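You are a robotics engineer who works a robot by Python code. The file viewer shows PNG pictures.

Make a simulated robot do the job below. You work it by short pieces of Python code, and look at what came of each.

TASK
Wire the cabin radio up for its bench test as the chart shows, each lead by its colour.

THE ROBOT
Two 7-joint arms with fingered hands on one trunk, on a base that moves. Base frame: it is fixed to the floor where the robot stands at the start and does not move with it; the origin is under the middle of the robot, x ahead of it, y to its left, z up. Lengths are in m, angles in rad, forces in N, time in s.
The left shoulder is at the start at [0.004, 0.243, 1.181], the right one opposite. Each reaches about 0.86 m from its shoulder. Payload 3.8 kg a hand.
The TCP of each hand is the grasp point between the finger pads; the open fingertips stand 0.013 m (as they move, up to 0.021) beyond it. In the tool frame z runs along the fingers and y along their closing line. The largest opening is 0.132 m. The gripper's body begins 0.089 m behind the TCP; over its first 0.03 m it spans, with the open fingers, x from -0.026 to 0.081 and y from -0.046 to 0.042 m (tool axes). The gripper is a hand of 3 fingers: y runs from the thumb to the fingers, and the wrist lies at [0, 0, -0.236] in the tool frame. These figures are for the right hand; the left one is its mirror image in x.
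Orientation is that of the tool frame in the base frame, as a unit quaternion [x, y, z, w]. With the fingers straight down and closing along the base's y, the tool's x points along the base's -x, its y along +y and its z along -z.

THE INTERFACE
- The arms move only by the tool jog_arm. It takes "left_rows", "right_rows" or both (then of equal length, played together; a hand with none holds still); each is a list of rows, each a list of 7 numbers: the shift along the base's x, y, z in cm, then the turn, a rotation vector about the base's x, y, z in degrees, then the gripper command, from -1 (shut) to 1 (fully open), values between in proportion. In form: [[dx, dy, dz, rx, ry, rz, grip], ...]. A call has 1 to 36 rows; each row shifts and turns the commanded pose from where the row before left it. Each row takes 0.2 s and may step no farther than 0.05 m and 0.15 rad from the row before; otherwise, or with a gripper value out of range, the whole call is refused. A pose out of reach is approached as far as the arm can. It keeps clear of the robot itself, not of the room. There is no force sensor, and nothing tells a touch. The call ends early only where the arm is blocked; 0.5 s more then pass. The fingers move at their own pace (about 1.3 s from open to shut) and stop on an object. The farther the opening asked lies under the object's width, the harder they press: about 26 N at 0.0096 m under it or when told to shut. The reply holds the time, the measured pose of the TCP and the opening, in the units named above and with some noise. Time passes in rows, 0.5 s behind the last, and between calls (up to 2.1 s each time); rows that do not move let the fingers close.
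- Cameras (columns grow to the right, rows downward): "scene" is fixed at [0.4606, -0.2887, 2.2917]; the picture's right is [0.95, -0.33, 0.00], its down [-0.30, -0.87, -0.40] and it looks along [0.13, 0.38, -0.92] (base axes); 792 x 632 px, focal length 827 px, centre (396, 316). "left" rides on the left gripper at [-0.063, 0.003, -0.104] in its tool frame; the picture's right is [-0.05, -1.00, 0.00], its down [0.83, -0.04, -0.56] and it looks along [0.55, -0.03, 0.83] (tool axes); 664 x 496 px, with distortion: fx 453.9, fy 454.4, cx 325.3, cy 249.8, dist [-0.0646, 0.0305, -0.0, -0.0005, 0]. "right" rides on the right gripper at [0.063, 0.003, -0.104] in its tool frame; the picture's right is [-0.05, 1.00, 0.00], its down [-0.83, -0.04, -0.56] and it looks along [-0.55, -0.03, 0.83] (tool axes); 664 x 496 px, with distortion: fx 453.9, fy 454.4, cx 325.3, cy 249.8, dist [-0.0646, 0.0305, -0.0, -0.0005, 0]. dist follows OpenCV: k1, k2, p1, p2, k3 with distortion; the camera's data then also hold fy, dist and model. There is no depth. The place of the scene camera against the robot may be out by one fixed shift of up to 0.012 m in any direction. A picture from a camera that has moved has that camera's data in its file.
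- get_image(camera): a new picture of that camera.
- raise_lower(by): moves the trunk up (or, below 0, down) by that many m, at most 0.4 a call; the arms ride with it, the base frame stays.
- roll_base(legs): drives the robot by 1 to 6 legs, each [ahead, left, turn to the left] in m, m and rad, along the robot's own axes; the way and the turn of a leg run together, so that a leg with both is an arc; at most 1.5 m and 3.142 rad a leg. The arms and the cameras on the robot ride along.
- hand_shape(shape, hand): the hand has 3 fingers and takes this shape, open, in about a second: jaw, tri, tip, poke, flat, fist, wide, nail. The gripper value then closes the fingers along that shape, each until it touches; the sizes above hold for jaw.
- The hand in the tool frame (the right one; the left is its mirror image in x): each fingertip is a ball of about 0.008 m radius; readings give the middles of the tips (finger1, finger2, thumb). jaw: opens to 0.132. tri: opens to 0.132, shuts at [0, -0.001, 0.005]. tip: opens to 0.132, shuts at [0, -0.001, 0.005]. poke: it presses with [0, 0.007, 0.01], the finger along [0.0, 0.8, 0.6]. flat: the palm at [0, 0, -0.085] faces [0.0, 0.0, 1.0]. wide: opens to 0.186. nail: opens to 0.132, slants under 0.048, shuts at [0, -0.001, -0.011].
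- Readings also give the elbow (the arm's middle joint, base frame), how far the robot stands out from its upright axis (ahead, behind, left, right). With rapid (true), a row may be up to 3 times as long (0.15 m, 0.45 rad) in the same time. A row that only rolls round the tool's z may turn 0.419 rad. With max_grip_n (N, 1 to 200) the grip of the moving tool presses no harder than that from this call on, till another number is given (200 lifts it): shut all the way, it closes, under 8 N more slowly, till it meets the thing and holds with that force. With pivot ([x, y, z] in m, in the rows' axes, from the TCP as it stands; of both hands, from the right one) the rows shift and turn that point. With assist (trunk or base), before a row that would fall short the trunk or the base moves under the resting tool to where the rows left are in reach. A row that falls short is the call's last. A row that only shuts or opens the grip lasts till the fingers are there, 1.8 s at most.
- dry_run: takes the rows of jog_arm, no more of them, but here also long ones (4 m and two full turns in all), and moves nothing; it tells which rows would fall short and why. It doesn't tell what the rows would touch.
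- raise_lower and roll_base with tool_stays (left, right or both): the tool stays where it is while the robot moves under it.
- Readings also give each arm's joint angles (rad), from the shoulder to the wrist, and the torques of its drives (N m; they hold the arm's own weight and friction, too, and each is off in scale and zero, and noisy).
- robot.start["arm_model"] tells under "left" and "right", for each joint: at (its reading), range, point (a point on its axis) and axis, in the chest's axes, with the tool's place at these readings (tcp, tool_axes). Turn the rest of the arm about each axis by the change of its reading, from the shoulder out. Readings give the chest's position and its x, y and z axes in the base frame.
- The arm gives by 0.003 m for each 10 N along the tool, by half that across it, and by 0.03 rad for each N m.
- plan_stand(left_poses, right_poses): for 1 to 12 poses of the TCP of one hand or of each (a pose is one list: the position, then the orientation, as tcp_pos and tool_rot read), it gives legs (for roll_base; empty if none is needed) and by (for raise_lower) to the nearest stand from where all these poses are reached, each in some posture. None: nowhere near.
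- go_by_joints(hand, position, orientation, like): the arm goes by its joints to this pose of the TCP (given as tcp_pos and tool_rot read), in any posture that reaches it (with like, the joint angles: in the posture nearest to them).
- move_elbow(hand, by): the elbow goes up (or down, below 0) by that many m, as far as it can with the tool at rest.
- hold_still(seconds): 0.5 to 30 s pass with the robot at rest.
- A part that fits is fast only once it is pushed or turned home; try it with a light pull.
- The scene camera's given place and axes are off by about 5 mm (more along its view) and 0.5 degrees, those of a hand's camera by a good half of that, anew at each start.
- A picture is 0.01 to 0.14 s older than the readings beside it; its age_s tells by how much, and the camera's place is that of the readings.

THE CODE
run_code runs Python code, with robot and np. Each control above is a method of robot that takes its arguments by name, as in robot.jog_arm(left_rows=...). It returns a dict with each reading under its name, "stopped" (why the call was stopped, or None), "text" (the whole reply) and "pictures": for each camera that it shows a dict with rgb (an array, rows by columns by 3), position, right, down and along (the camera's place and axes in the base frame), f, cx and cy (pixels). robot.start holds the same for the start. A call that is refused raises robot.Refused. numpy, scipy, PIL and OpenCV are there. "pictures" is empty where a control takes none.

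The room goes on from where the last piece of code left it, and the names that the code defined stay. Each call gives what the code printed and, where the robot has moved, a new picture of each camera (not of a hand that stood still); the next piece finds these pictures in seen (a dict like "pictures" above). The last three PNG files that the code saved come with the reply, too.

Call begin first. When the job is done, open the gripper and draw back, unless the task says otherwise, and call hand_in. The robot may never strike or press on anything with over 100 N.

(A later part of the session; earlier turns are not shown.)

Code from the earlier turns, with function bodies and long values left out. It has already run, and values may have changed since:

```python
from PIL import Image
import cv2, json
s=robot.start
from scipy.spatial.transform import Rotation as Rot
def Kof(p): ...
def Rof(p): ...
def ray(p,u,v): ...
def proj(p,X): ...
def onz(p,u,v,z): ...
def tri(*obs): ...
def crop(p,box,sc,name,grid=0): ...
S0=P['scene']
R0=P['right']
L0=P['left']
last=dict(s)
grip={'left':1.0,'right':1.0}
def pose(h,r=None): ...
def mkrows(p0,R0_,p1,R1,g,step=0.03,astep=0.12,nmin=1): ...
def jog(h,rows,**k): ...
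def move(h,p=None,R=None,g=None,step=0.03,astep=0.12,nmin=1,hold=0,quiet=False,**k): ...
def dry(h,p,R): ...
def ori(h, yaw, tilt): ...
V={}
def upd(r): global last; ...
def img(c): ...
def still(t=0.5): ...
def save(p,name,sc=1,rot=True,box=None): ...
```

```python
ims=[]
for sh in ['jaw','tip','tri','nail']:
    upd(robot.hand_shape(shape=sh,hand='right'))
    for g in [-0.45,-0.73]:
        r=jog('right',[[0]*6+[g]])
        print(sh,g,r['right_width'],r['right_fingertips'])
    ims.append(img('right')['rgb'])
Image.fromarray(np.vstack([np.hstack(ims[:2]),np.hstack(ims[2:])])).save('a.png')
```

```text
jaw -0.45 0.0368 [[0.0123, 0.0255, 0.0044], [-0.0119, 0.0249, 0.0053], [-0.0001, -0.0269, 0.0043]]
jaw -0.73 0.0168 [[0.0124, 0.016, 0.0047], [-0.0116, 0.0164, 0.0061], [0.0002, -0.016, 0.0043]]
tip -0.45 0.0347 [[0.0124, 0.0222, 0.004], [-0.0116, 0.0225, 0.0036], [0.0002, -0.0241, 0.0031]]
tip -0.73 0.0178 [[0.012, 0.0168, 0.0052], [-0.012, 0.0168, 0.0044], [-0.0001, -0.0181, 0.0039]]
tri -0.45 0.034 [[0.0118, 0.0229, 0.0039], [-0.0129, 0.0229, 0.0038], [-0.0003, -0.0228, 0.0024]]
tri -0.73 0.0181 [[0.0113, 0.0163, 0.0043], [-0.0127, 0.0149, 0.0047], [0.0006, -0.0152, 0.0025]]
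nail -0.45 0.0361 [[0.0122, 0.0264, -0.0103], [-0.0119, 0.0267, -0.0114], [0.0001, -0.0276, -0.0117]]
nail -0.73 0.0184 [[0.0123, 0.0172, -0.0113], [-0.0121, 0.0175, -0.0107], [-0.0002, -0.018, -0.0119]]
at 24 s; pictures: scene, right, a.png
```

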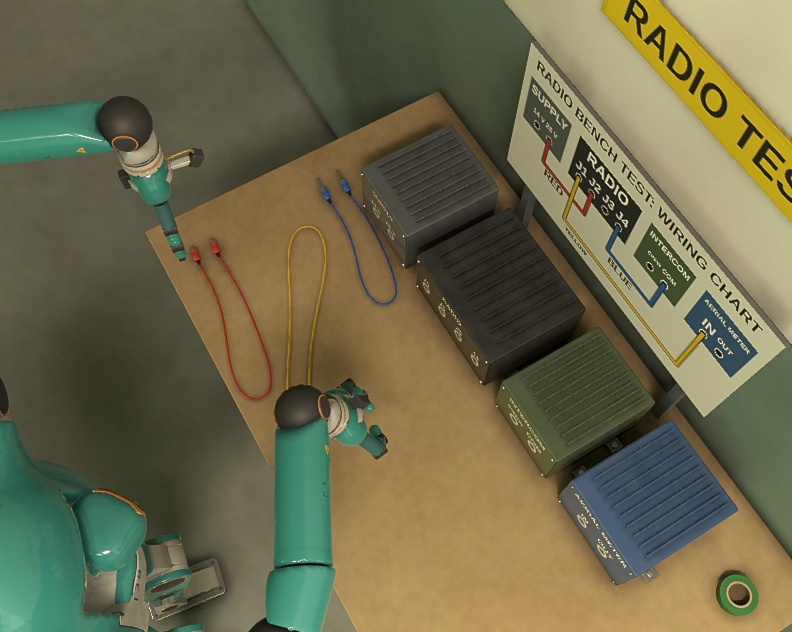

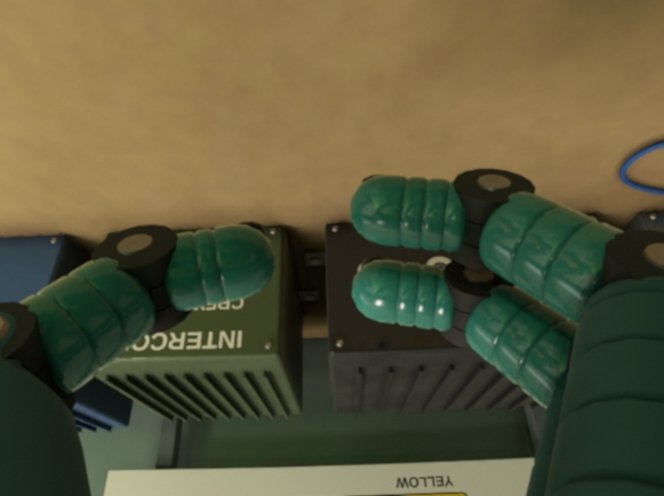

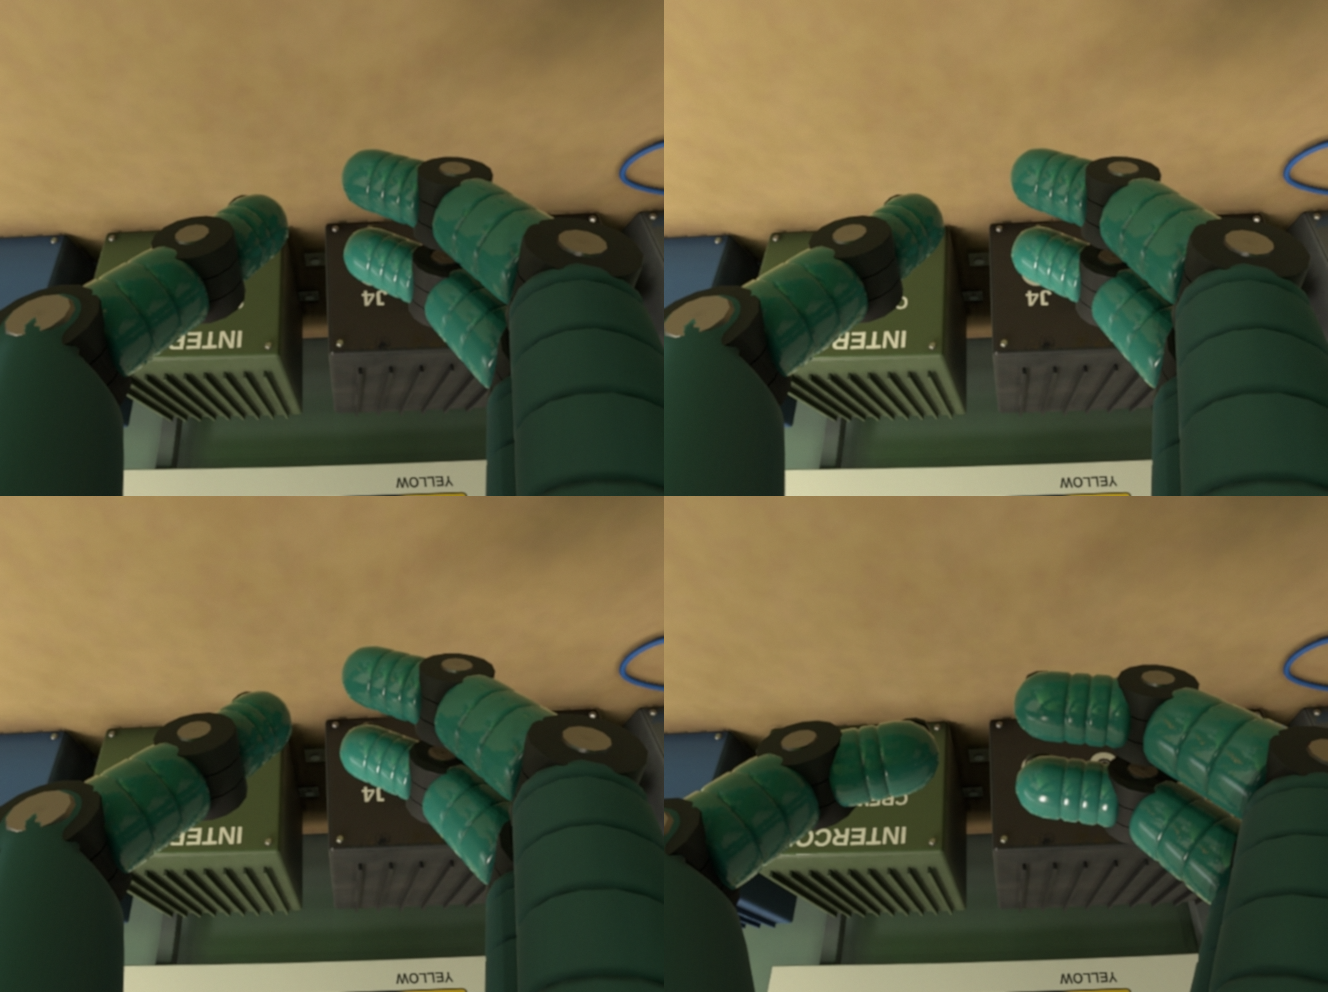

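```python
upd(robot.hand_shape(shape='jaw',hand='right')); grip['right']=1.0
ZT=0.863
for n,uv,z in [('corner',(146,234),ZT),('edge',(358,631),ZT),('farcorner',(440,91),ZT),('red1 tip',(192,245),.872),('red1 rear',(199.5,264.5),.872),('red2 tip',(211.5,238),.872),('red2 rear',(219,256.5),.872),('blue1 tip',(317.5,177),.872),('blue1 rear',(330.5,202.5),.872),('blue2 tip',(337,169.5),.872),('blue2 rear',(350,194.5),.872),('y1',(292.3,459),.872),('14V',(376,213),.912),('28V',(391,234),.912),('J1',(426,288),.912),('J2',(442,312),.912),('J4',(474.7,360),.912),('COM',(531.5,447),.912),('IN',(582,522.5),.912),('toe',(226,575),0.02)]:
    print(n,onz(S0,*uv,z))
def P7(h,p,yaw,tilt): return [float(a) for a in list(p)+list(ori(h,yaw,tilt).as_quat())]
n=np.array([np.cos(np.radians(12)),np.sin(np.radians(12)),0])
SK={'28V':[0.70,0.45,.912],'J1':[0.735,0.316,.912],'J2':[0.746,0.262,.912],'J4':[0.768,0.155,.912],'COM':[0.80,-0.023,.912],'IN':[0.83,-0.167,.912]}
lp=[P7('left',np.array(SK[k])-0.02*n,12,10) for k in ['28V','J2','J4','COM']]+[P7('left',[0.35,0.52,0.87],97,10),P7('left',[0.6,0.57,0.87],97,10)]
rp=[P7('right',np.array(SK[k])-0.02*n,12,10) for k in ['J1','IN']]+[P7('right',[0.42,0.12,0.87],-104,10)]
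print(robot.plan_stand(left_poses=lp,right_poses=rp)['text'])
print(robot.plan_stand(left_poses=lp)['text'])
print(robot.plan_stand(right_poses=rp)['text'])
rp2=[P7('right',np.array(SK[k])-0.02*n,12,10) for k in SK]+[P7('right',[0.35,0.52,0.87],97,10),P7('right',[0.6,0.57,0.87],97,10)]
print(robot.plan_stand(right_poses=rp2)['text'])
print(last['text'])
```

```text
corner [0.2562 0.6274 0.863 ]
edge [ 0.4246 -0.205   0.863 ]
farcorner [0.9245 0.7653 0.863 ]
red1 tip [0.3369 0.5683 0.872 ]
red1 rear [0.3406 0.522  0.872 ]
red2 tip [0.3765 0.571  0.872 ]
red2 rear [0.3804 0.5267 0.872 ]
blue1 tip [0.613  0.6377 0.872 ]
blue1 rear [0.6201 0.572  0.872 ]
blue2 tip [0.6556 0.6419 0.872 ]
blue2 rear [0.6625 0.577  0.872 ]
y1 [0.4034 0.0984 0.872 ]
14V [0.6914 0.4967 0.912 ]
28V [0.7037 0.4437 0.912 ]
J1 [0.7279 0.315  0.912 ]
J2 [0.739  0.2599 0.912 ]
J4 [0.7615 0.1533 0.912 ]
COM [ 0.7957 -0.0256  0.912 ]
IN [ 0.8249 -0.1695  0.912 ]
toe [0.1171 0.0896 0.02  ]
legs: None
by: None
legs: [[0.225, -0.075, 0.0], [0.0, 0.0, -0.262]]
by: 0.0
legs: [[0.15, 0.075, 0.0], [0.0, 0.0, 0.524]]
by: -0.1
legs: [[0.15, 0.225, 0.0], [0.0, 0.0, 0.524]]
by: -0.1
t: 24.4
left_tcp_pos: [0.3405, 0.48, 1.1335]
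left_tool_rot: [0.0, 1.0, 0.0, 0.0]
left_width: 0.1317
left_shape: jaw
left_fingertips: [[-0.0123, 0.0746, 0.0053], [0.012, 0.0739, 0.0049], [-0.0003, -0.0749, 0.0029]]
left_joint angles: [0.108, 2.107, 0.127, 1.703, -1.028, 1.593, -1.36]
left_joint torques: [5.62, 11.89, 5.21, -2.61, 0.02, -0.01, -0.02]
left_elbow: [0.0437, 0.5157, 1.35]
right_tcp_pos: [0.5488, 0.0799, 1.0225]
right_tool_rot: [-0.102, 0.971, 0.021, 0.214]
right_width: 0.1293
right_shape: jaw
right_fingertips: [[0.0119, 0.0699, 0.0061], [-0.0125, 0.0703, 0.0056], [0.0, -0.0741, 0.0051]]
right_joint angles: [1.819, 0.421, -1.375, 1.358, 1.34, -1.328, -0.417]
right_joint torques: [16.15, 6.01, 7.33, -1.26, -0.4, 0.23, 0.13]
right_elbow: [0.3447, -0.2198, 1.2466]
trunk travel left (down, up): [-0.482, 0.0]
robot x, y, heading: [-0.0041, -0.0006, 0.001]
stands out: [0.579, 0.28, 0.589, 0.308]
chest position: [-0.0186, 0.0006, 1.1824]
chest axes: [[0.9925, 0.0, -0.122], [0.0, 1.0, 0.0], [0.122, 0.0, 0.9925]]
at 24 s; pictures: scene, right
```

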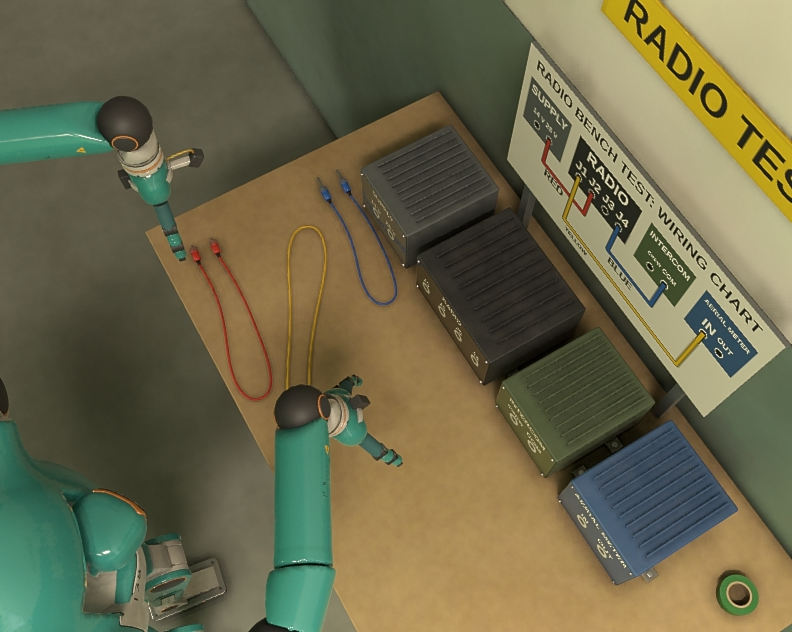

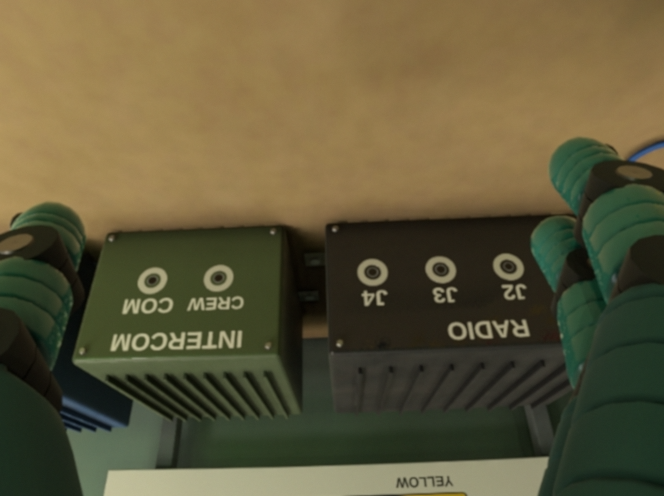

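```python
YAW=11.6
n=np.array([np.cos(np.radians(YAW)),np.sin(np.radians(YAW)),0]); m=np.array([-n[1],n[0],0]); ez=np.array([0,0,1.])
def W(u,v,z): return u*n+v*m+z*ez
def UV(p): return np.array([p@n,p@m,p[2]])
move('right',[0.42,-0.08,1.14],ori('right',0,10))
def base(): return np.array(last['robot x, y, heading'])
def roll_to(u,v,**k):
    b=base(); d=W(u,v,0)[:2]-b[:2]; c,s_=np.cos(b[2]),np.sin(b[2])
    legs=[[float(c*d[0]+s_*d[1]),float(-s_*d[0]+c*d[1]),0.0]]
    r=upd(robot.roll_base(legs=legs,**k)); print('base',base(),'uv',UV(np.r_[base()[:2],0])[:2]); return r
upd(robot.roll_base(legs=[[0,0,float(np.radians(YAW))]])); print(base())
roll_to(0.09,0.1)
r=upd(robot.raise_lower(by=-0.1)); print(r['text'])
```

```text
right at [ 0.4176 -0.083   1.1406] err mm [-2.4 -3.   0.6] rot err [ 0.24 -0.21 -0.09] w 0.1317 t 26.5
[-0.0008 -0.0001  0.198 ]
base [0.0677 0.1149 0.197 ] uv [0.0894 0.0989]
t: 31.7
left_tcp_pos: [0.3276, 0.6568, 0.9265]
left_tool_rot: [-0.099, 0.984, -0.014, -0.15]
left_width: 0.1317
left_shape: jaw
left_fingertips: [[-0.0123, 0.0746, 0.0053], [0.012, 0.0739, 0.0049], [-0.0003, -0.0749, 0.0029]]
left_joint angles: [0.229, 2.026, 0.103, 1.733, -1.096, 1.662, -1.312]
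left_joint torques: [5.28, 11.99, 5.25, -1.72, -0.04, 0.17, 0.05]
left_elbow: [0.1008, 0.6659, 1.2024]
right_tcp_pos: [0.495, 0.1186, 1.0416]
right_tool_rot: [-0.099, 0.991, 0.01, 0.089]
right_width: 0.1317
right_shape: jaw
right_fingertips: [[0.0124, 0.073, 0.0048], [-0.0123, 0.073, 0.0048], [-0.0006, -0.0749, 0.0041]]
right_joint angles: [2.009, 0.908, -0.796, 2.04, 1.756, -1.988, 0.047]
right_joint torques: [12.3, 3.47, 5.97, -1.41, -0.35, 0.13, 0.11]
right_elbow: [0.5122, -0.1545, 1.1443]
trunk travel left (down, up): [-0.382, 0.1]
robot x, y, heading: [0.0677, 0.115, 0.197]
stands out: [0.485, 0.28, 0.601, 0.424]
chest position: [0.1048, 0.1237, 1.0824]
chest axes: [[0.8822, 0.1786, -0.4357], [-0.1983, 0.9801, 0.0004], [0.4271, 0.0861, 0.9001]]
the left hand was carried 0.02 m aside
at 32 s; pictures: scene, right, left
```

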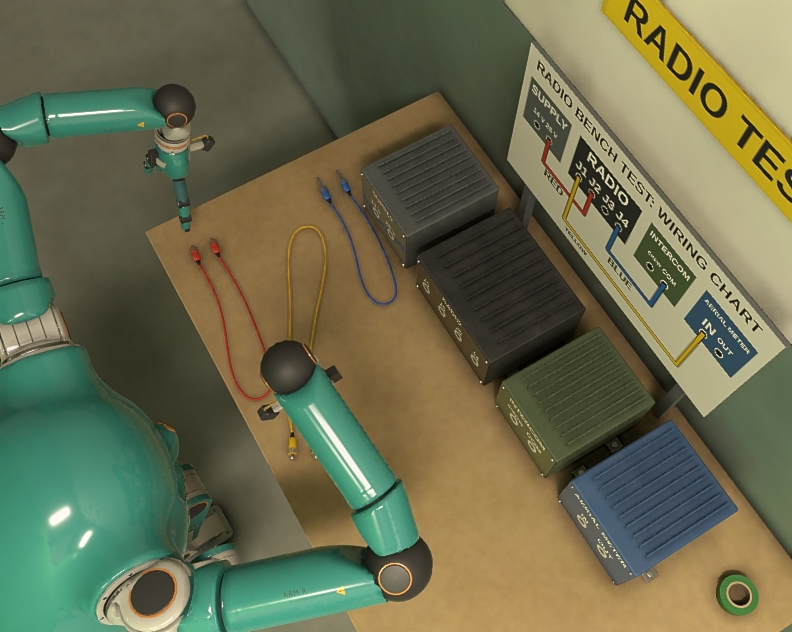

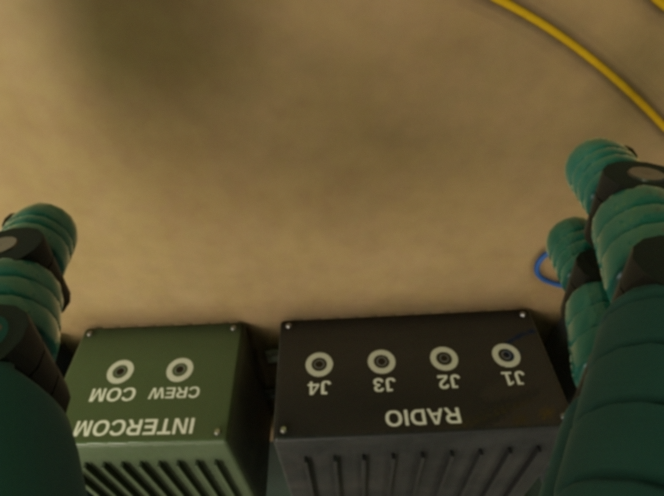

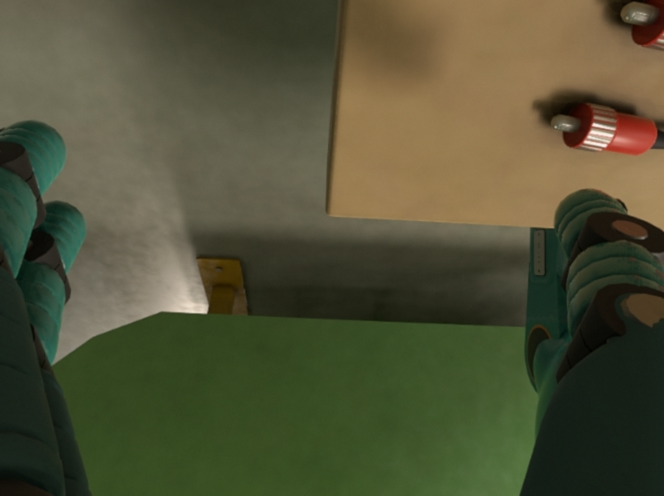

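```python
L1=seen['left']
print('green corner',tri((L0,180,400),(L1,160,312)))
print('foot',tri((L0,219,360),(L1,197,258)))
print('table corner',tri((L0,136,134),(L1,329,215)))
print('red1 tip',tri((L0,197,40),(L1,551,124)))
pl,Rl=pose('left')
move('left',pl+[0,0,0.17],Rl)
print(last['left_joint angles'])
```

```text
green corner (array([-0.7554,  0.8678,  0.3568]), array([0.0031, 0.0031]))
foot (array([-0.9458,  0.8271,  0.0153]), array([0.0004, 0.0004]))
table corner (array([0.2638, 0.6404, 0.8574]), array([0.0008, 0.0008]))
red1 tip (array([0.3433, 0.577 , 0.8672]), array([0.0015, 0.0015]))
left at [0.3269 0.6587 1.0971] err mm [-0.7  1.9  0.6] rot err [-0.03  0.11 -0.11] w 0.1317 t 33.4
[0.407, 2.307, 0.089, 1.442, -0.85, 1.958, -1.491]
at 33 s; pictures: scene, left
```

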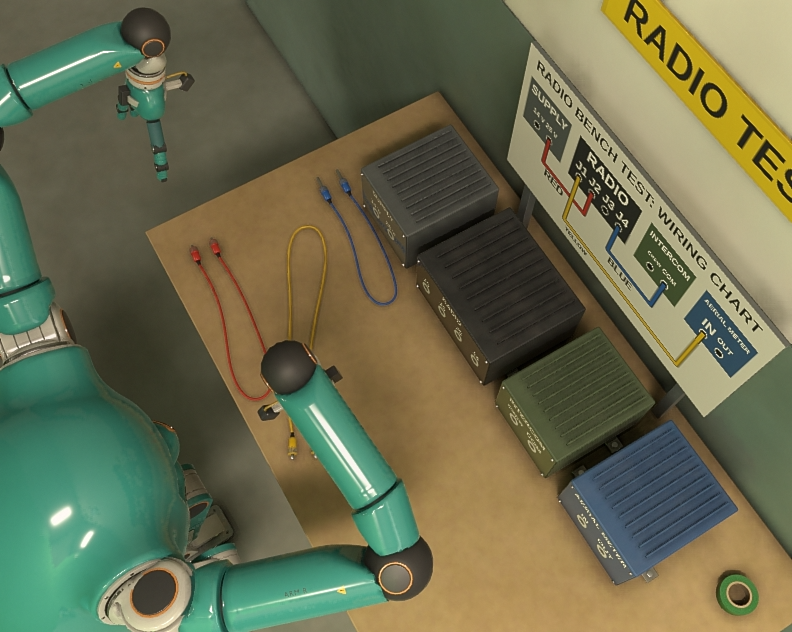

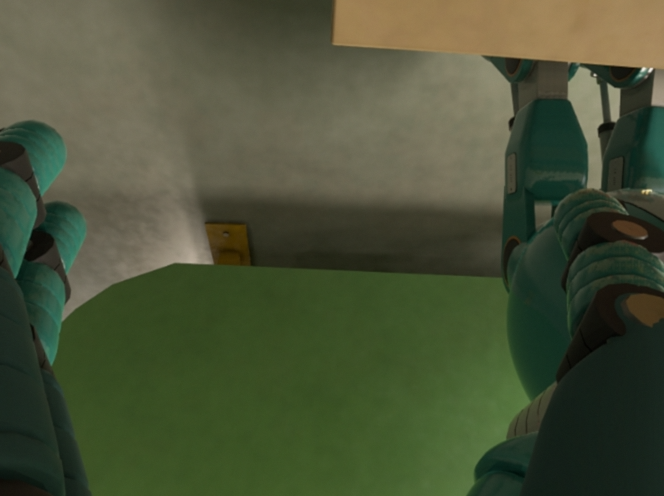

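```python
CV=[seen_r for seen_r in []]
for (u,v,z,yaw,t) in [(0.60,0.05,1.0,0,20),(0.68,0.03,0.97,0,15),(0.66,0.0,0.93,0,25),(0.66,-0.08,0.96,25,15),(0.68,0.08,0.96,-25,15),(0.70,-0.15,0.96,0,10),(0.66,-0.24,0.95,0,25),(0.70,-0.31,0.96,0,12),(0.68,-0.2,0.96,-25,15)]:
    p=W(u,v,z);R=ori('right',YAW+yaw,t)
    d=dry('right',p,R)
    if not d.startswith('every'): print(d); continue
    move('right',p,R,hold=3); CV.append(img('right'))
print(len(CV))
def sheet(ps,name,cols=3,sc=0.7):
    ims=[cv2.resize(p['rgb'] if isinstance(p,dict) else p,None,fx=sc,fy=sc,interpolation=cv2.INTER_AREA if sc<1 else cv2.INTER_CUBIC) for p in ps]
    while len(ims)%cols: ims.append(np.zeros_like(ims[0]))
    Image.fromarray(np.vstack([np.hstack(ims[i:i+cols]) for i in range(0,len(ims),cols)])).save(name)
sheet(CV,'a.png')
```

```text
right at [0.5762 0.1701 1.0007] err mm [-1.4913  0.4745  0.7   ] rot err [-0.07 -0.03  0.04] w 0.1317 t 34.8
right at [0.6627 0.1639 0.9702] err mm [ 2.6212 -2.2202  0.2   ] rot err [ 0.02 -0.25 -0.14] w 0.1317 t 36.2
right at [0.6453 0.1325 0.9303] err mm [-1.2197 -0.2114  0.3   ] rot err [-0.31  0.02 -0.15] w 0.1317 t 37.2
right at [0.6612 0.0548 0.9613] err mm [-1.4059  0.4546  1.3   ] rot err [0.3  0.43 0.41] w 0.1317 t 38.7
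right at [0.6505 0.2161 0.9572] err mm [ 0.4751  1.001  -2.8   ] rot err [-0.44 -0.23 -0.21] w 0.1317 t 41.1
right at [ 0.717  -0.0037  0.9594] err mm [ 1.1356  2.4817 -0.6   ] rot err [0.21 0.33 0.06] w 0.1317 t 43.3
right at [ 0.6948 -0.1044  0.9513] err mm [ 0.0216 -2.0134  1.3   ] rot err [-0.11  0.02  0.02] w 0.1317 t 44.9
right at [ 0.7467 -0.1637  0.96  ] err mm [-1.3368 -0.7862  0.    ] rot err [-0.27 -0.26  0.03] w 0.1317 t 46.1
right at [ 0.705  -0.0609  0.9584] err mm [-1.3268 -1.7179 -1.6   ] rot err [ 0.36 -0.21 -0.11] w 0.1317 t 47.6
9
at 48 s; pictures: scene, right, a.png
```

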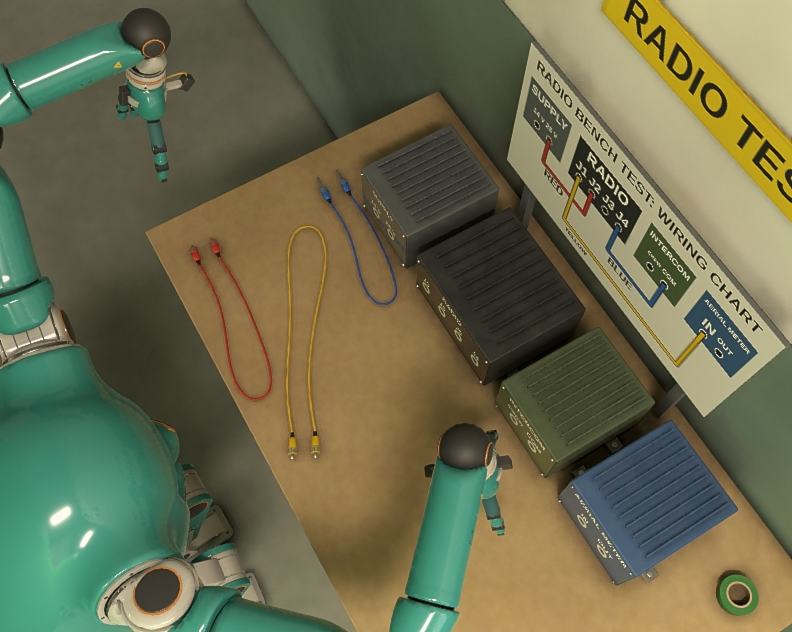

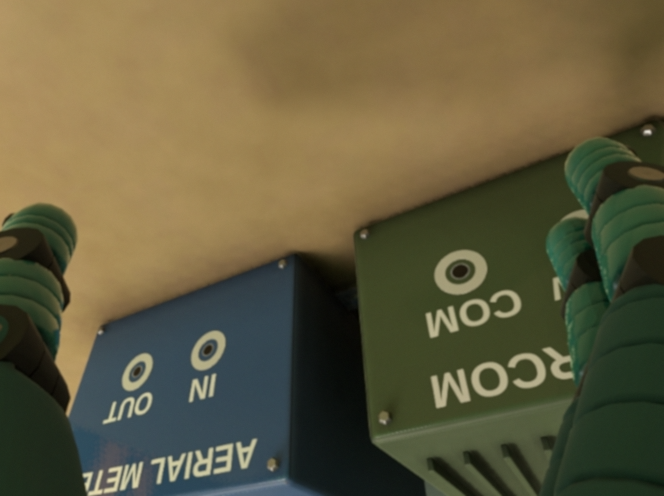

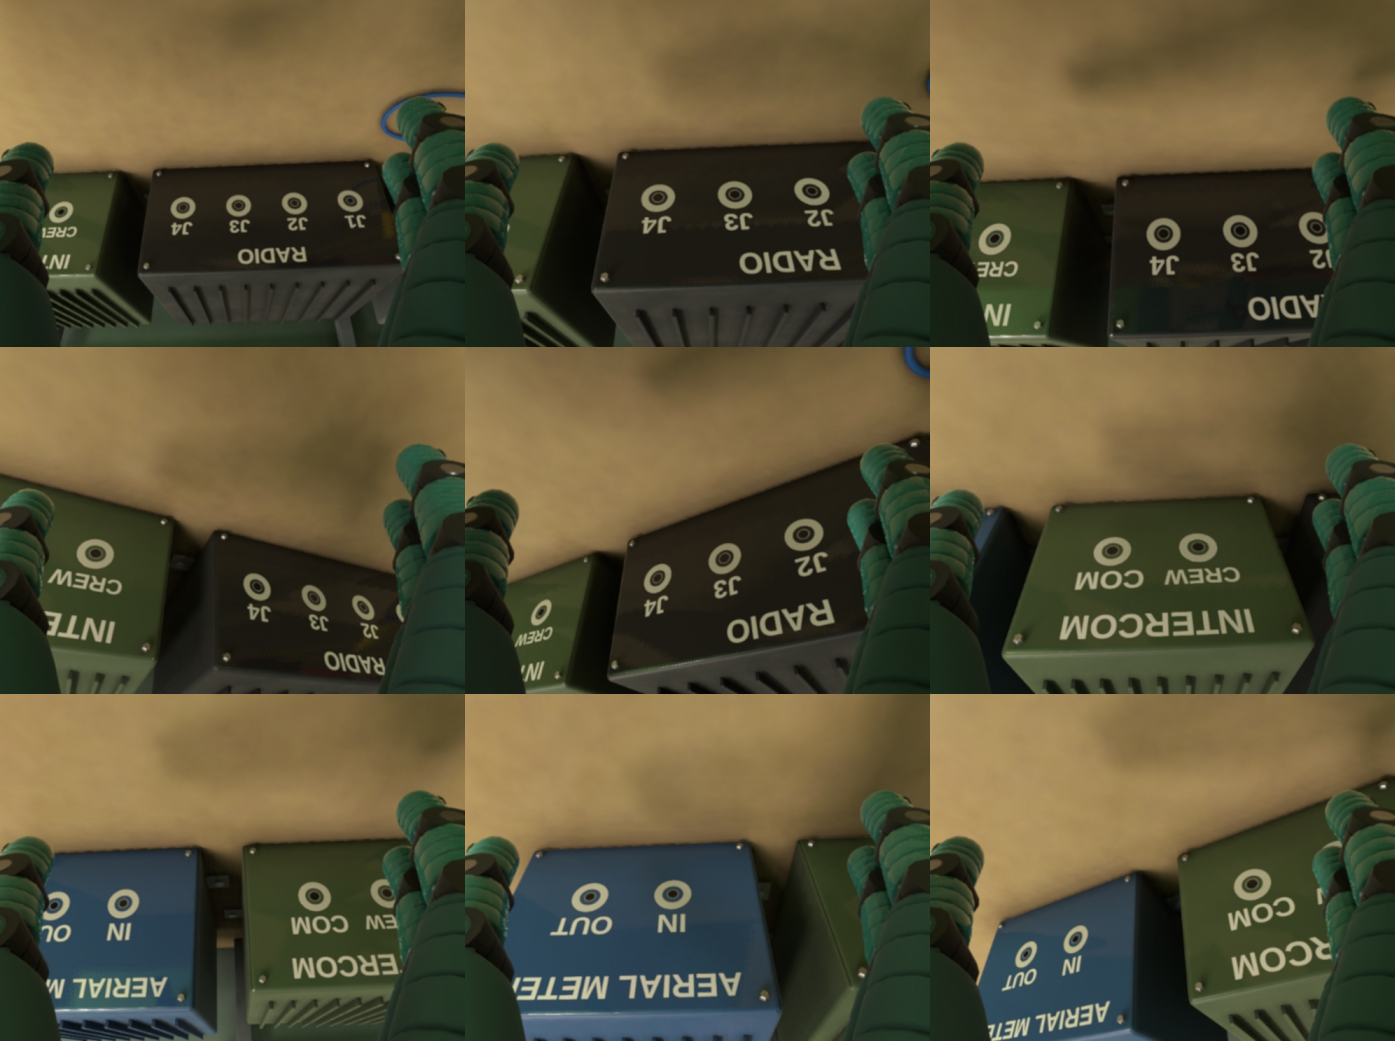

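```python
from scipy.ndimage import map_coordinates, gaussian_filter
from scipy.optimize import least_squares
SK={'28V':W(.779,.294,.912),'14V':W(.779,.348,.912),'J1':W(.779,.163,.912),'J2':W(.779,.108,.912),'J3':W(.779,.053,.912),'J4':W(.779,-.002,.912),'CREW':W(.779,-.129,.912),'COM':W(.779,-.184,.912),'IN':W(.779,-.33,.912),'OUT':W(.779,-.385,.912)}
def rect(p,C,half=0.025,res=0.0002):
    a=np.arange(-half,half+1e-9,res); A,B=np.meshgrid(a,a)
    X=C+(-A.reshape(-1,1))*m+(-B.reshape(-1,1))*ez
    uv=proj(p,X).reshape(len(a),len(a),2).astype(np.float32)
    return cv2.remap(p['rgb'],uv[...,0],uv[...,1],cv2.INTER_CUBIC)
def ring(p,C,R0=0.0125,search=0.009,mask=None):
    res=0.0002;half=0.028
    im=rect(p,C,half,res); g=im[...,0].astype(float); g=gaussian_filter(g,1.0)
    N=g.shape[0];c0=(N-1)/2
    yy,xx=np.mgrid[-80:81,-80:81]; rr=np.hypot(xx,yy)*res
    T=np.where((rr<R0)&(rr>0.0068),1.,0.)-0.0; Wm=(rr<R0+0.002)
    T=((T-T[Wm].mean())*Wm).astype(np.float32)
    sc=cv2.filter2D(g.astype(np.float32),-1,T)
    k=int(search/res); sub=sc[int(c0)-k:int(c0)+k+1,int(c0)-k:int(c0)+k+1]
    iy,ix=np.unravel_index(sub.argmax(),sub.shape); cx,cy=ix+int(c0)-k,iy+int(c0)-k
    r=R0/res
    for it in range(2):
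        pts=[]
        for th in np.linspace(0,2*np.pi,72,endpoint=False):
            rs=np.arange(r-9,r+9,0.25)
            v=map_coordinates(g,[cy+rs*np.sin(th),cx+rs*np.cos(th)],order=1)
            d=-np.gradient(v,0.25); i=d.argmax()
            if 3<i<len(rs)-4 and v[0]-v[-1]>35:
                w=np.clip(d-0.5*d[i],0,None); re=(w*rs).sum()/w.sum()
                pts.append([cx+re*np.cos(th),cy+re*np.sin(th)])
        if len(pts)<20: return None
        pts=np.array(pts)
        f=least_squares(lambda x:np.hypot(*(pts-x[:2]).T)-x[2],[cx,cy,r],loss='cauchy',f_scale=0.5)
        cx,cy,r=f.x
    inl=(np.abs(f.fun)<1.0).sum()
    Cn=C-(cx-c0)*res*m-(cy-c0)*res*ez
    return dict(uv=proj(p,Cn),C=Cn,r=r*res,inl=inl,depth=(Cn-p['position'])@n)
views=[R0,V['a'],V['c']]+CV
R0['tcp']=pose('right',s)
obs=[]
for i,p in enumerate(views):
    for k,C in SK.items():
        uv=proj(p,C)
        if (C-p['position'])@p['along']>0 and 70<uv[0]<560 and 20<uv[1]<476:
            o=ring(p,C)
            if o and o['inl']>55: obs.append((i,k,o)); print(i,k,o['uv'],UV(o['C']),round(o['r']*1000,2),o['inl'])
```

```text
0 J2 [540.0894 411.5809] [0.779  0.107  0.9162] 12.48 61
0 J3 [496.4628 419.1348] [0.779  0.052  0.9164] 12.55 62
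0 J4 [453.4901 426.3516] [ 0.779  -0.0032  0.9164] 12.57 68
0 CREW [359.0352 441.6314] [ 0.779  -0.1284  0.9165] 12.41 67
0 COM [319.0334 447.8531] [ 0.779  -0.1835  0.9166] 12.41 69
0 IN [218.521 462.591] [ 0.779  -0.3292  0.9167] 12.47 61
1 J1 [488.4453 462.2936] [0.779  0.1624 0.9142] 12.45 63
1 J2 [432.9413 464.4096] [0.779  0.1072 0.9143] 12.47 70
1 J3 [377.4068 466.2429] [0.779  0.052  0.9143] 12.49 72
1 J4 [321.916  467.8075] [ 0.779  -0.0033  0.9144] 12.5 71
1 CREW [197.4902 470.0746] [ 0.779  -0.129   0.9145] 12.36 71
1 COM [143.9394 470.5909] [ 0.779  -0.1844  0.9146] 12.37 68
2 J2 [507.7907 266.1307] [0.779  0.1076 0.9134] 12.45 69
2 J3 [440.0671 268.9209] [0.779  0.0522 0.9135] 12.46 71
2 J4 [371.886  271.5818] [ 0.779  -0.0032  0.9135] 12.49 72
2 CREW [217.8054 277.4485] [ 0.779  -0.1296  0.9136] 12.39 72
2 COM [151.6885 279.8425] [ 0.779  -0.1854  0.9136] 12.41 71
3 J1 [499.7623 286.4269] [0.779  0.1635 0.9124] 12.43 72
3 J2 [420.2129 289.7993] [0.779  0.108  0.9124] 12.44 71
3 J3 [340.3189 293.0881] [0.779  0.0525 0.9124] 12.44 72
3 J4 [261.0255 296.1599] [ 0.779  -0.0031  0.9124] 12.47 72
3 CREW [ 86.9689 302.3821] [ 0.779  -0.1298  0.9123] 12.42 70
4 J2 [494.9144 272.6565] [0.779  0.1101 0.9138] 12.43 71
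4 J3 [385.0846 277.3995] [0.779  0.0544 0.9137] 12.42 72
4 J4 [275.3877 281.9632] [ 0.779  -0.0014  0.9137] 12.42 72
5 J3 [442.642  329.2743] [0.779  0.0544 0.9133] 12.38 72
5 J4 [333.1202 333.4443] [ 0.779  -0.0012  0.9135] 12.37 72
5 CREW [ 92.1579 340.6302] [ 0.779  -0.1279  0.9137] 12.33 72
6 J2 [518.5781 371.44  ] [0.779  0.1074 0.914 ] 12.39 57
6 J3 [448.0487 357.8219] [0.779 0.052 0.914] 12.43 72
6 J4 [367.0068 341.8622] [ 0.779  -0.0034  0.914 ] 12.42 72
6 CREW [136.2399 294.6115] [ 0.779  -0.1297  0.9139] 12.3 72
7 J2 [482.9699 267.1679] [0.779  0.1091 0.9118] 12.48 72
7 J3 [370.1563 301.3167] [0.779  0.0528 0.9118] 12.53 72
7 J4 [274.496  329.7953] [ 0.779  -0.0038  0.9118] 12.58 72
7 CREW [108.2265 378.6846] [ 0.779  -0.1328  0.912 ] 12.73 58
8 CREW [382.4768 285.3711] [ 0.779  -0.1267  0.9137] 12.37 72
8 COM [260.0303 290.6892] [ 0.779  -0.1826  0.9137] 12.36 72
9 COM [448.8232 288.4323] [ 0.779  -0.1806  0.9119] 12.48 72
9 IN [175.7527 298.6814] [ 0.779  -0.3292  0.912 ] 12.52 72
10 IN [296.351  285.3398] [ 0.779  -0.3272  0.9117] 12.44 72
10 OUT [178.1866 289.4524] [ 0.779  -0.3835  0.9118] 12.46 72
11 COM [459.5871 271.1733] [ 0.779 -0.181  0.912] 12.42 72
11 IN [207.5107 349.6639] [ 0.779  -0.3294  0.9123] 12.54 70
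11 OUT [136.633  371.3535] [ 0.779  -0.3859  0.9125] 12.63 68
at 48 s; pictures: none, as the robot has not moved
```

```python
def corr(p,x):
    q=dict(p); R=Rof(p); q['position']=np.array(p['position'])+R@x[:3]
    R2=R@Rot.from_rotvec(x[3:6]).as_matrix(); q['right'],q['down'],q['along']=R2.T
    return q
def bundle(views,obs,x0=np.zeros(6)):
    keys=sorted({k for _,k,_ in obs})
    def f(x,pr=False):
        res=[]
        qs=[corr(p,x[:6]) for p in views]
        for i,k,o in obs:
            C=x[7+3*keys.index(k):10+3*keys.index(k)]
            q=qs[i]; e=(proj(q,C)-o['uv'])
            er=(o['r']/o['depth']*((C-q['position'])@n)-x[6])/0.00006
            res+=list(e/0.8)+[er]
            if pr: print(i,k,e.round(2),round(er,2))
        return np.r_[res,x[:3]/0.003,x[3:6]/0.006]
    r=least_squares(f,np.r_[x0,0.0125,np.concatenate([SK[k] for k in keys])],x_scale=0.001)
    cov=np.linalg.inv(r.jac.T@r.jac)
    f(r.x,True)
    print('mount mm',r.x[:3]*1000,'deg',np.degrees(r.x[3:6]),'R',r.x[6],'sd',np.sqrt(np.diag(cov))[:10]*1000)
    return r.x[:6],{k:r.x[7+3*i:10+3*i] for i,k in enumerate(keys)},r.x[6]
XR,S2,RR=bundle(views,obs)
for k in S2: print(k,UV(S2[k]))
for p in views:
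    t,R=p['tcp']; print(R.inv().apply(p['position']-t)*1000, R.inv().apply(p['along']))
```

```text
0 J2 [-0.6  -1.22] 1.27
0 J3 [-0.59 -1.21] 2.37
0 J4 [-0.64 -1.14] 2.79
0 CREW [-1.   -0.83] 0.23
0 COM [-0.49 -1.07] 0.44
0 IN [-0.74 -1.24] 1.05
1 J1 [-0.12 -0.18] 0.75
1 J2 [0.31 0.59] 1.15
1 J3 [0.25 0.69] 1.46
1 J4 [0.04 0.69] 1.58
1 CREW [-0.6   0.91] -0.55
1 COM [0.12 0.72] -0.22
2 J2 [0.71 0.04] 0.32
2 J3 [ 0.95 -0.05] 0.42
2 J4 [ 0.93 -0.11] 0.88
2 CREW [ 0.9  -0.15] -0.35
2 COM [ 2.14 -0.55] 0.05
3 J1 [0.09 0.14] -0.47
3 J2 [0.65 1.1 ] -0.09
3 J3 [0.72 1.12] -0.2
3 J4 [0.48 1.1 ] 0.28
3 CREW [-0.02  1.28] -0.13
4 J2 [-2.35 -1.32] -1.14
4 J3 [-1.73 -1.18] -1.31
4 J4 [-1.52 -1.14] -1.2
5 J3 [-1.36 -0.26] -1.54
5 J4 [-1.5  -0.48] -1.71
5 CREW [-1.74 -0.8 ] -1.94
6 J2 [-0.1   0.72] -0.24
6 J3 [0.63 0.81] 0.28
6 J4 [1.2  0.85] 0.19
6 CREW [2.34 1.29] -1.31
7 J2 [1.29 0.13] -1.07
7 J3 [1.55 0.09] -0.28
7 J4 [1.44 0.12] 0.48
7 CREW [1.72 0.17] 3.49
8 CREW [-1.8  -0.63] -1.73
8 COM [ 0.94 -1.05] -1.67
9 COM [-2.23  1.94] 0.72
9 IN [1.05 0.64] 0.5
10 IN [-0.89  1.01] -1.33
10 OUT [-0.14  0.92] -1.37
11 COM [-0.06  0.27] -1.38
11 IN [ 0.02 -1.17] -0.38
11 OUT [-0.02 -1.07] 0.9
mount mm [2.2683 1.1993 2.3164] deg [ 0.1948  0.2822 -0.0675] R 0.012349570418284909 sd [0.4258 0.8944 0.6594 0.7986 0.9379 1.147  0.0172 0.5215 0.4609 1.0652]
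COM [ 0.7802 -0.1788  0.9126]
CREW [ 0.78   -0.1244  0.913 ]
IN [ 0.7793 -0.3241  0.9126]
J1 [0.7794 0.1668 0.9123]
J2 [0.7795 0.1118 0.913 ]
J3 [0.7795 0.0567 0.9131]
J4 [0.7795 0.0014 0.9131]
OUT [ 0.7791 -0.379   0.9129]
[  60.5045    2.179  -104.6   ] [-0.5543 -0.0275  0.8319]
[  62.0026    2.366  -103.7161] [-0.5533 -0.0277  0.8325]
[  62.1846    1.7376 -103.3944] [-0.5541 -0.0304  0.8319]
[  61.4381    2.3002 -101.3528] [-0.5542 -0.0308  0.8318]
[  61.4267    4.3278 -103.3961] [-0.5528 -0.0288  0.8328]
[  61.0616    3.4975 -102.5911] [-0.5526 -0.0283  0.833 ]
[  63.1483    2.198  -104.0201] [-0.5524 -0.0284  0.833 ]
[  62.2128    2.121  -102.8143] [-0.5552 -0.0292  0.8312]
[  60.8257    1.4324 -103.9535] [-0.5563 -0.0285  0.8305]
[  62.8282    2.8383 -105.0264] [-0.5512 -0.0285  0.8338]
[  62.0056    3.4975 -103.0552] [-0.5533 -0.0272  0.8326]
[  61.173     4.4139 -103.1979] [-0.555  -0.028   0.8314]
at 48 s; pictures: none, as the robot has not moved
```

```python
SK.update(S2)
for i in range(6):
    r=still(0.5); p=img('right'); o=ring(corr(p,XR),SK['COM'])
    print(UV(pose('right')[0])*1000,UV(p['position'])*1000,o['uv'],UV(o['C'])*1000)
for d in [(0,0,0.001),(0,0,0.001),(0,0,-0.001),(0,0,-0.001),(0,0.001,0),(0,0.001,0),(0,-0.001,0),(0,0,0),(0,0,0)]:
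    jog('right',[list(W(*d)*100)+[0,0,0,1]]+[[0]*6+[1]]); p=img('right'); o=ring(corr(p,XR),SK['COM'])
    print(d,UV(pose('right')[0])*1000,UV(p['position'])*1000,o['uv'],UV(o['C'])*1000)
```

```text
[ 678.4126 -201.6321  958.1   ] [ 602.1472 -161.885  1041.9   ] [460.1276 271.6569] [ 780.1688 -178.7984  912.4398]
[ 678.3925 -201.73    958.1   ] [ 602.1472 -161.885  1041.9   ] [460.3831 271.7362] [ 780.1688 -178.7052  912.4857]
[ 678.3925 -201.73    958.1   ] [ 602.1472 -161.885  1041.9   ] [460.2951 271.6301] [ 780.1688 -178.7188  912.4481]
[ 678.4126 -201.6321  958.1   ] [ 602.1472 -161.885  1041.9   ] [460.19   271.6429] [ 780.1688 -178.7546  912.4378]
[ 678.4126 -201.6321  958.1   ] [ 602.1472 -161.885  1041.9   ] [460.1647 271.6948] [ 780.1688 -178.7719  912.4616]
[ 678.4126 -201.6321  958.1   ] [ 602.1472 -161.885  1041.9   ] [460.1799 271.7155] [ 780.1688 -178.7655  912.4654]
(0, 0, 0.001) [ 679.8495 -200.5999  960.3   ] [ 602.6947 -162.2015 1042.7   ] [458.5708 268.3208] [ 780.1688 -179.6172  911.9891]
(0, 0, 0.001) [ 679.3598 -200.4994  960.9   ] [ 602.421  -162.0433 1045.6   ] [458.591  266.9298] [ 780.1688 -179.0018  913.3615]
(0, 0, -0.001) [ 682.085  -200.6505  959.4   ] [ 603.348  -161.0085 1043.1   ] [457.4215 267.7095] [ 780.1688 -178.519   911.685 ]
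(0, 0, -0.001) [ 681.8314 -200.3942  958.    ] [ 604.0162 -160.7373 1043.6   ] [457.5446 268.5031] [ 780.1688 -178.0544  913.2592]
(0, 0.001, 0) [ 681.6458 -198.3144  958.8   ] [ 603.2753 -159.8707 1041.9   ] [455.0128 270.4194] [ 780.1688 -178.5958  912.0632]
(0, 0.001, 0) [ 680.7064 -197.9174  958.5   ] [ 603.3031 -158.243  1042.3   ] [452.7959 270.0097] [ 780.1688 -177.7567  911.5995]
(0, -0.001, 0) [ 681.387 -199.078  959.2  ] [ 603.25   -160.9884 1043.3   ] [454.7561 269.6187] [ 780.1688 -179.6967  912.6305]
(0, 0, 0) [ 681.289  -199.0579  959.1   ] [ 603.132  -161.0663 1043.2   ] [454.952  269.9224] [ 780.1688 -179.7078  912.5888]
(0, 0, 0) [ 681.2689 -199.1558  959.1   ] [ 603.1118 -161.1642 1043.2   ] [455.1035 269.8463] [ 780.1688 -179.7697  912.5746]
at 56 s; pictures: scene
```

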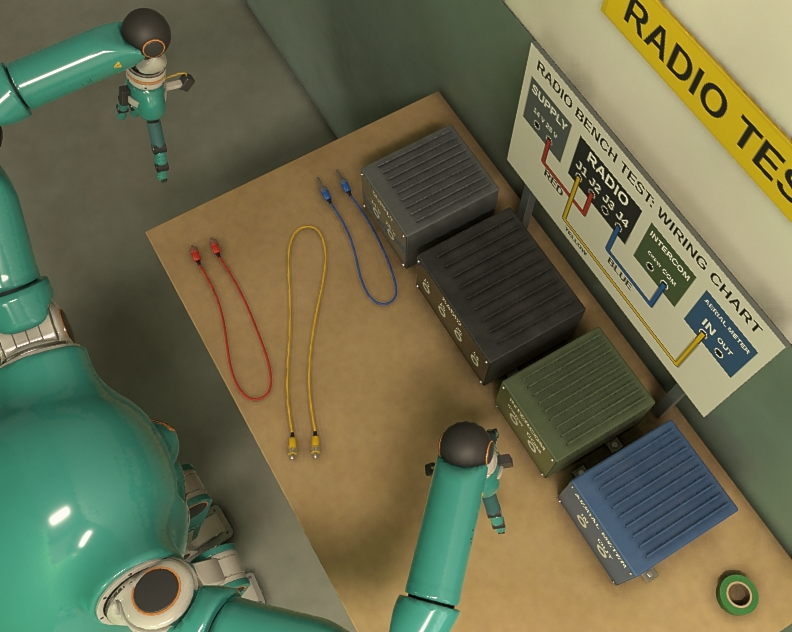

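```python
move('right',W(0.62,-0.10,1.06),ori('right',YAW,10))
roll_to(0.10,0.55)
print(UV(pose('right')[0]))
CV2=[]
for (u,v,z,yaw,t) in [(0.64,0.30,0.99,0,20),(0.68,0.38,0.96,-20,15),(0.68,0.27,0.96,15,12)]:
    p=W(u,v,z);R=ori('right',YAW+yaw,t)
    d=dry('right',p,R)
    if not d.startswith('every'): print(d); continue
    move('right',p,R,hold=3); CV2.append(img('right'))
sheet(CV2,'a.png',cols=2,sc=1)
print(dry('right',W(0.73,0.455,0.88),ori('right',YAW+85,10)))
```

```text
right at [0.6264 0.0253 1.0615] err mm [-1.0444 -1.4108  1.5   ] rot err [-0.42 -0.19 -0.  ] w 0.1317 t 57.7
base [-0.0117  0.5565  0.197 ] uv [0.1004 0.5475]
[0.627  0.3461 1.0612]
right at [0.5677 0.4223 0.9886] err mm [ 1.0952 -0.2624 -1.4   ] rot err [ 0.09 -0.26 -0.05] w 0.1317 t 63.7
right at [0.587  0.5112 0.9596] err mm [-2.7016  2.2284 -0.4   ] rot err [-0.15  0.49  0.16] w 0.1317 t 65.2
right at [0.6132 0.4019 0.9607] err mm [1.3799 0.6817 0.7   ] rot err [ 0.33 -0.43  0.06] w 0.1317 t 67.1
every row is in reach
right fingertips at the last pose, as now bent (base frame): [[0.552, 0.571, 0.873], [0.55, 0.595, 0.877], [0.699, 0.6, 0.876]]
at 67 s; pictures: scene, right, left, a.png
```

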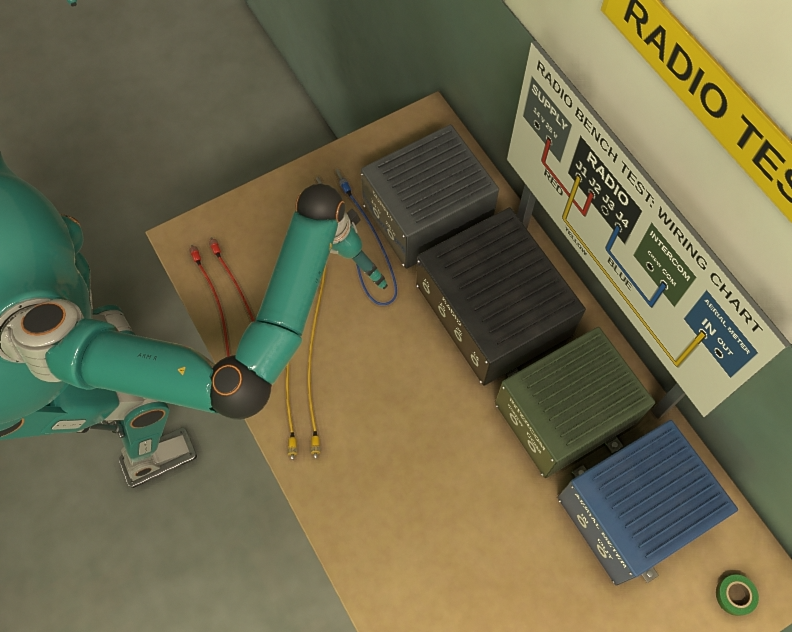

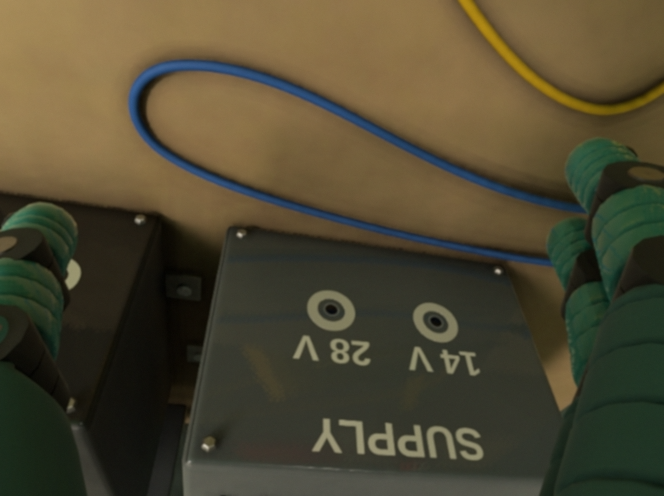

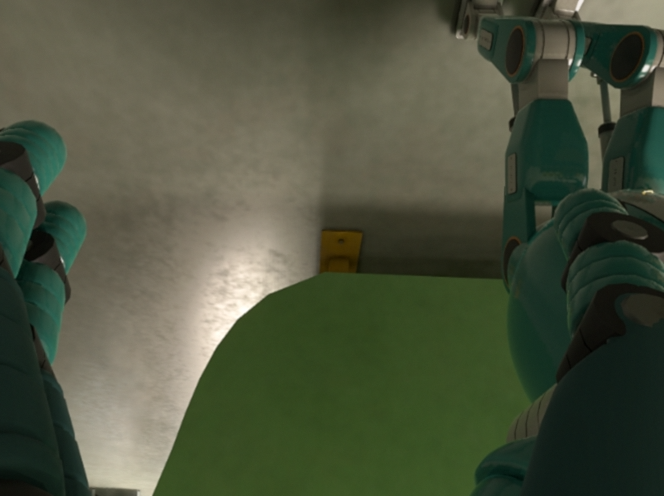

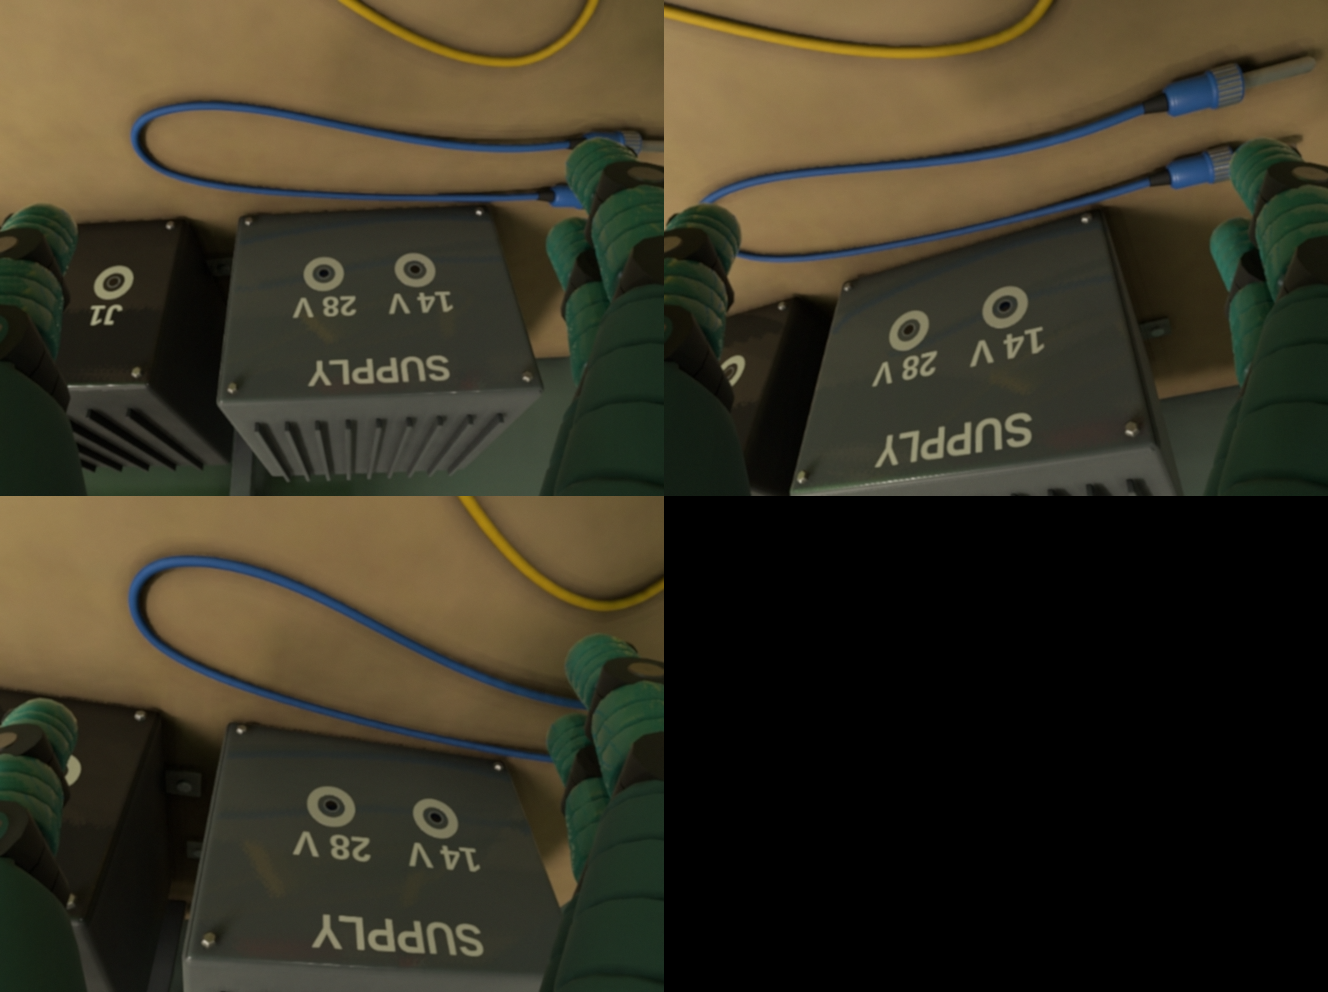

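```python
for p in CV2:
    for k in ['28V','14V']:
        o=ring(corr(p,XR),SK[k]); print(k,UV(o['C']),o['r'],o['inl'])
SK['28V']=np.mean([ring(corr(p,XR),SK['28V'])['C'] for p in CV2],0)
def rimg(): return corr(img('right'),XR)
move('right',W(0.69,0.47,0.97),ori('right',YAW,5),g=0.0,hold=3); B1=rimg()
move('right',W(0.70,0.47,1.0),ori('right',YAW+40,10),hold=0)
move('right',W(0.725,0.46,0.97),ori('right',YAW+85,10),hold=3); B2=rimg()
save(B1,'a.png',2);save(B2,'b.png',2)
```

```text
28V [0.779  0.2958 0.9143] 0.012244054274737808 72
14V [0.779  0.3511 0.9142] 0.01225054457434461 69
28V [0.779  0.2963 0.915 ] 0.012099353023503623 70
14V [0.779  0.3511 0.915 ] 0.01211655749626125 72
28V [0.779  0.2954 0.9156] 0.01208063833323504 70
14V [0.779  0.35   0.9155] 0.012149263287934281 72
right at [0.581  0.5961 0.9708] err mm [-0.4003 -3.0441  0.8   ] rot err [-0.07  0.38 -0.34] w 0.0651 t 69.2
right at [0.5939 0.6012 0.9991] err mm [ 2.7039  0.0451 -0.9   ] rot err [ 0.02 -0.07  0.29] w 0.0653 t 70.9
right at [0.6157 0.5967 0.9706] err mm [-1.9962  0.3139  0.6   ] rot err [-0.02  0.15  0.  ] w 0.0653 t 72.9
at 73 s; pictures: scene, right, a.png, b.png
```

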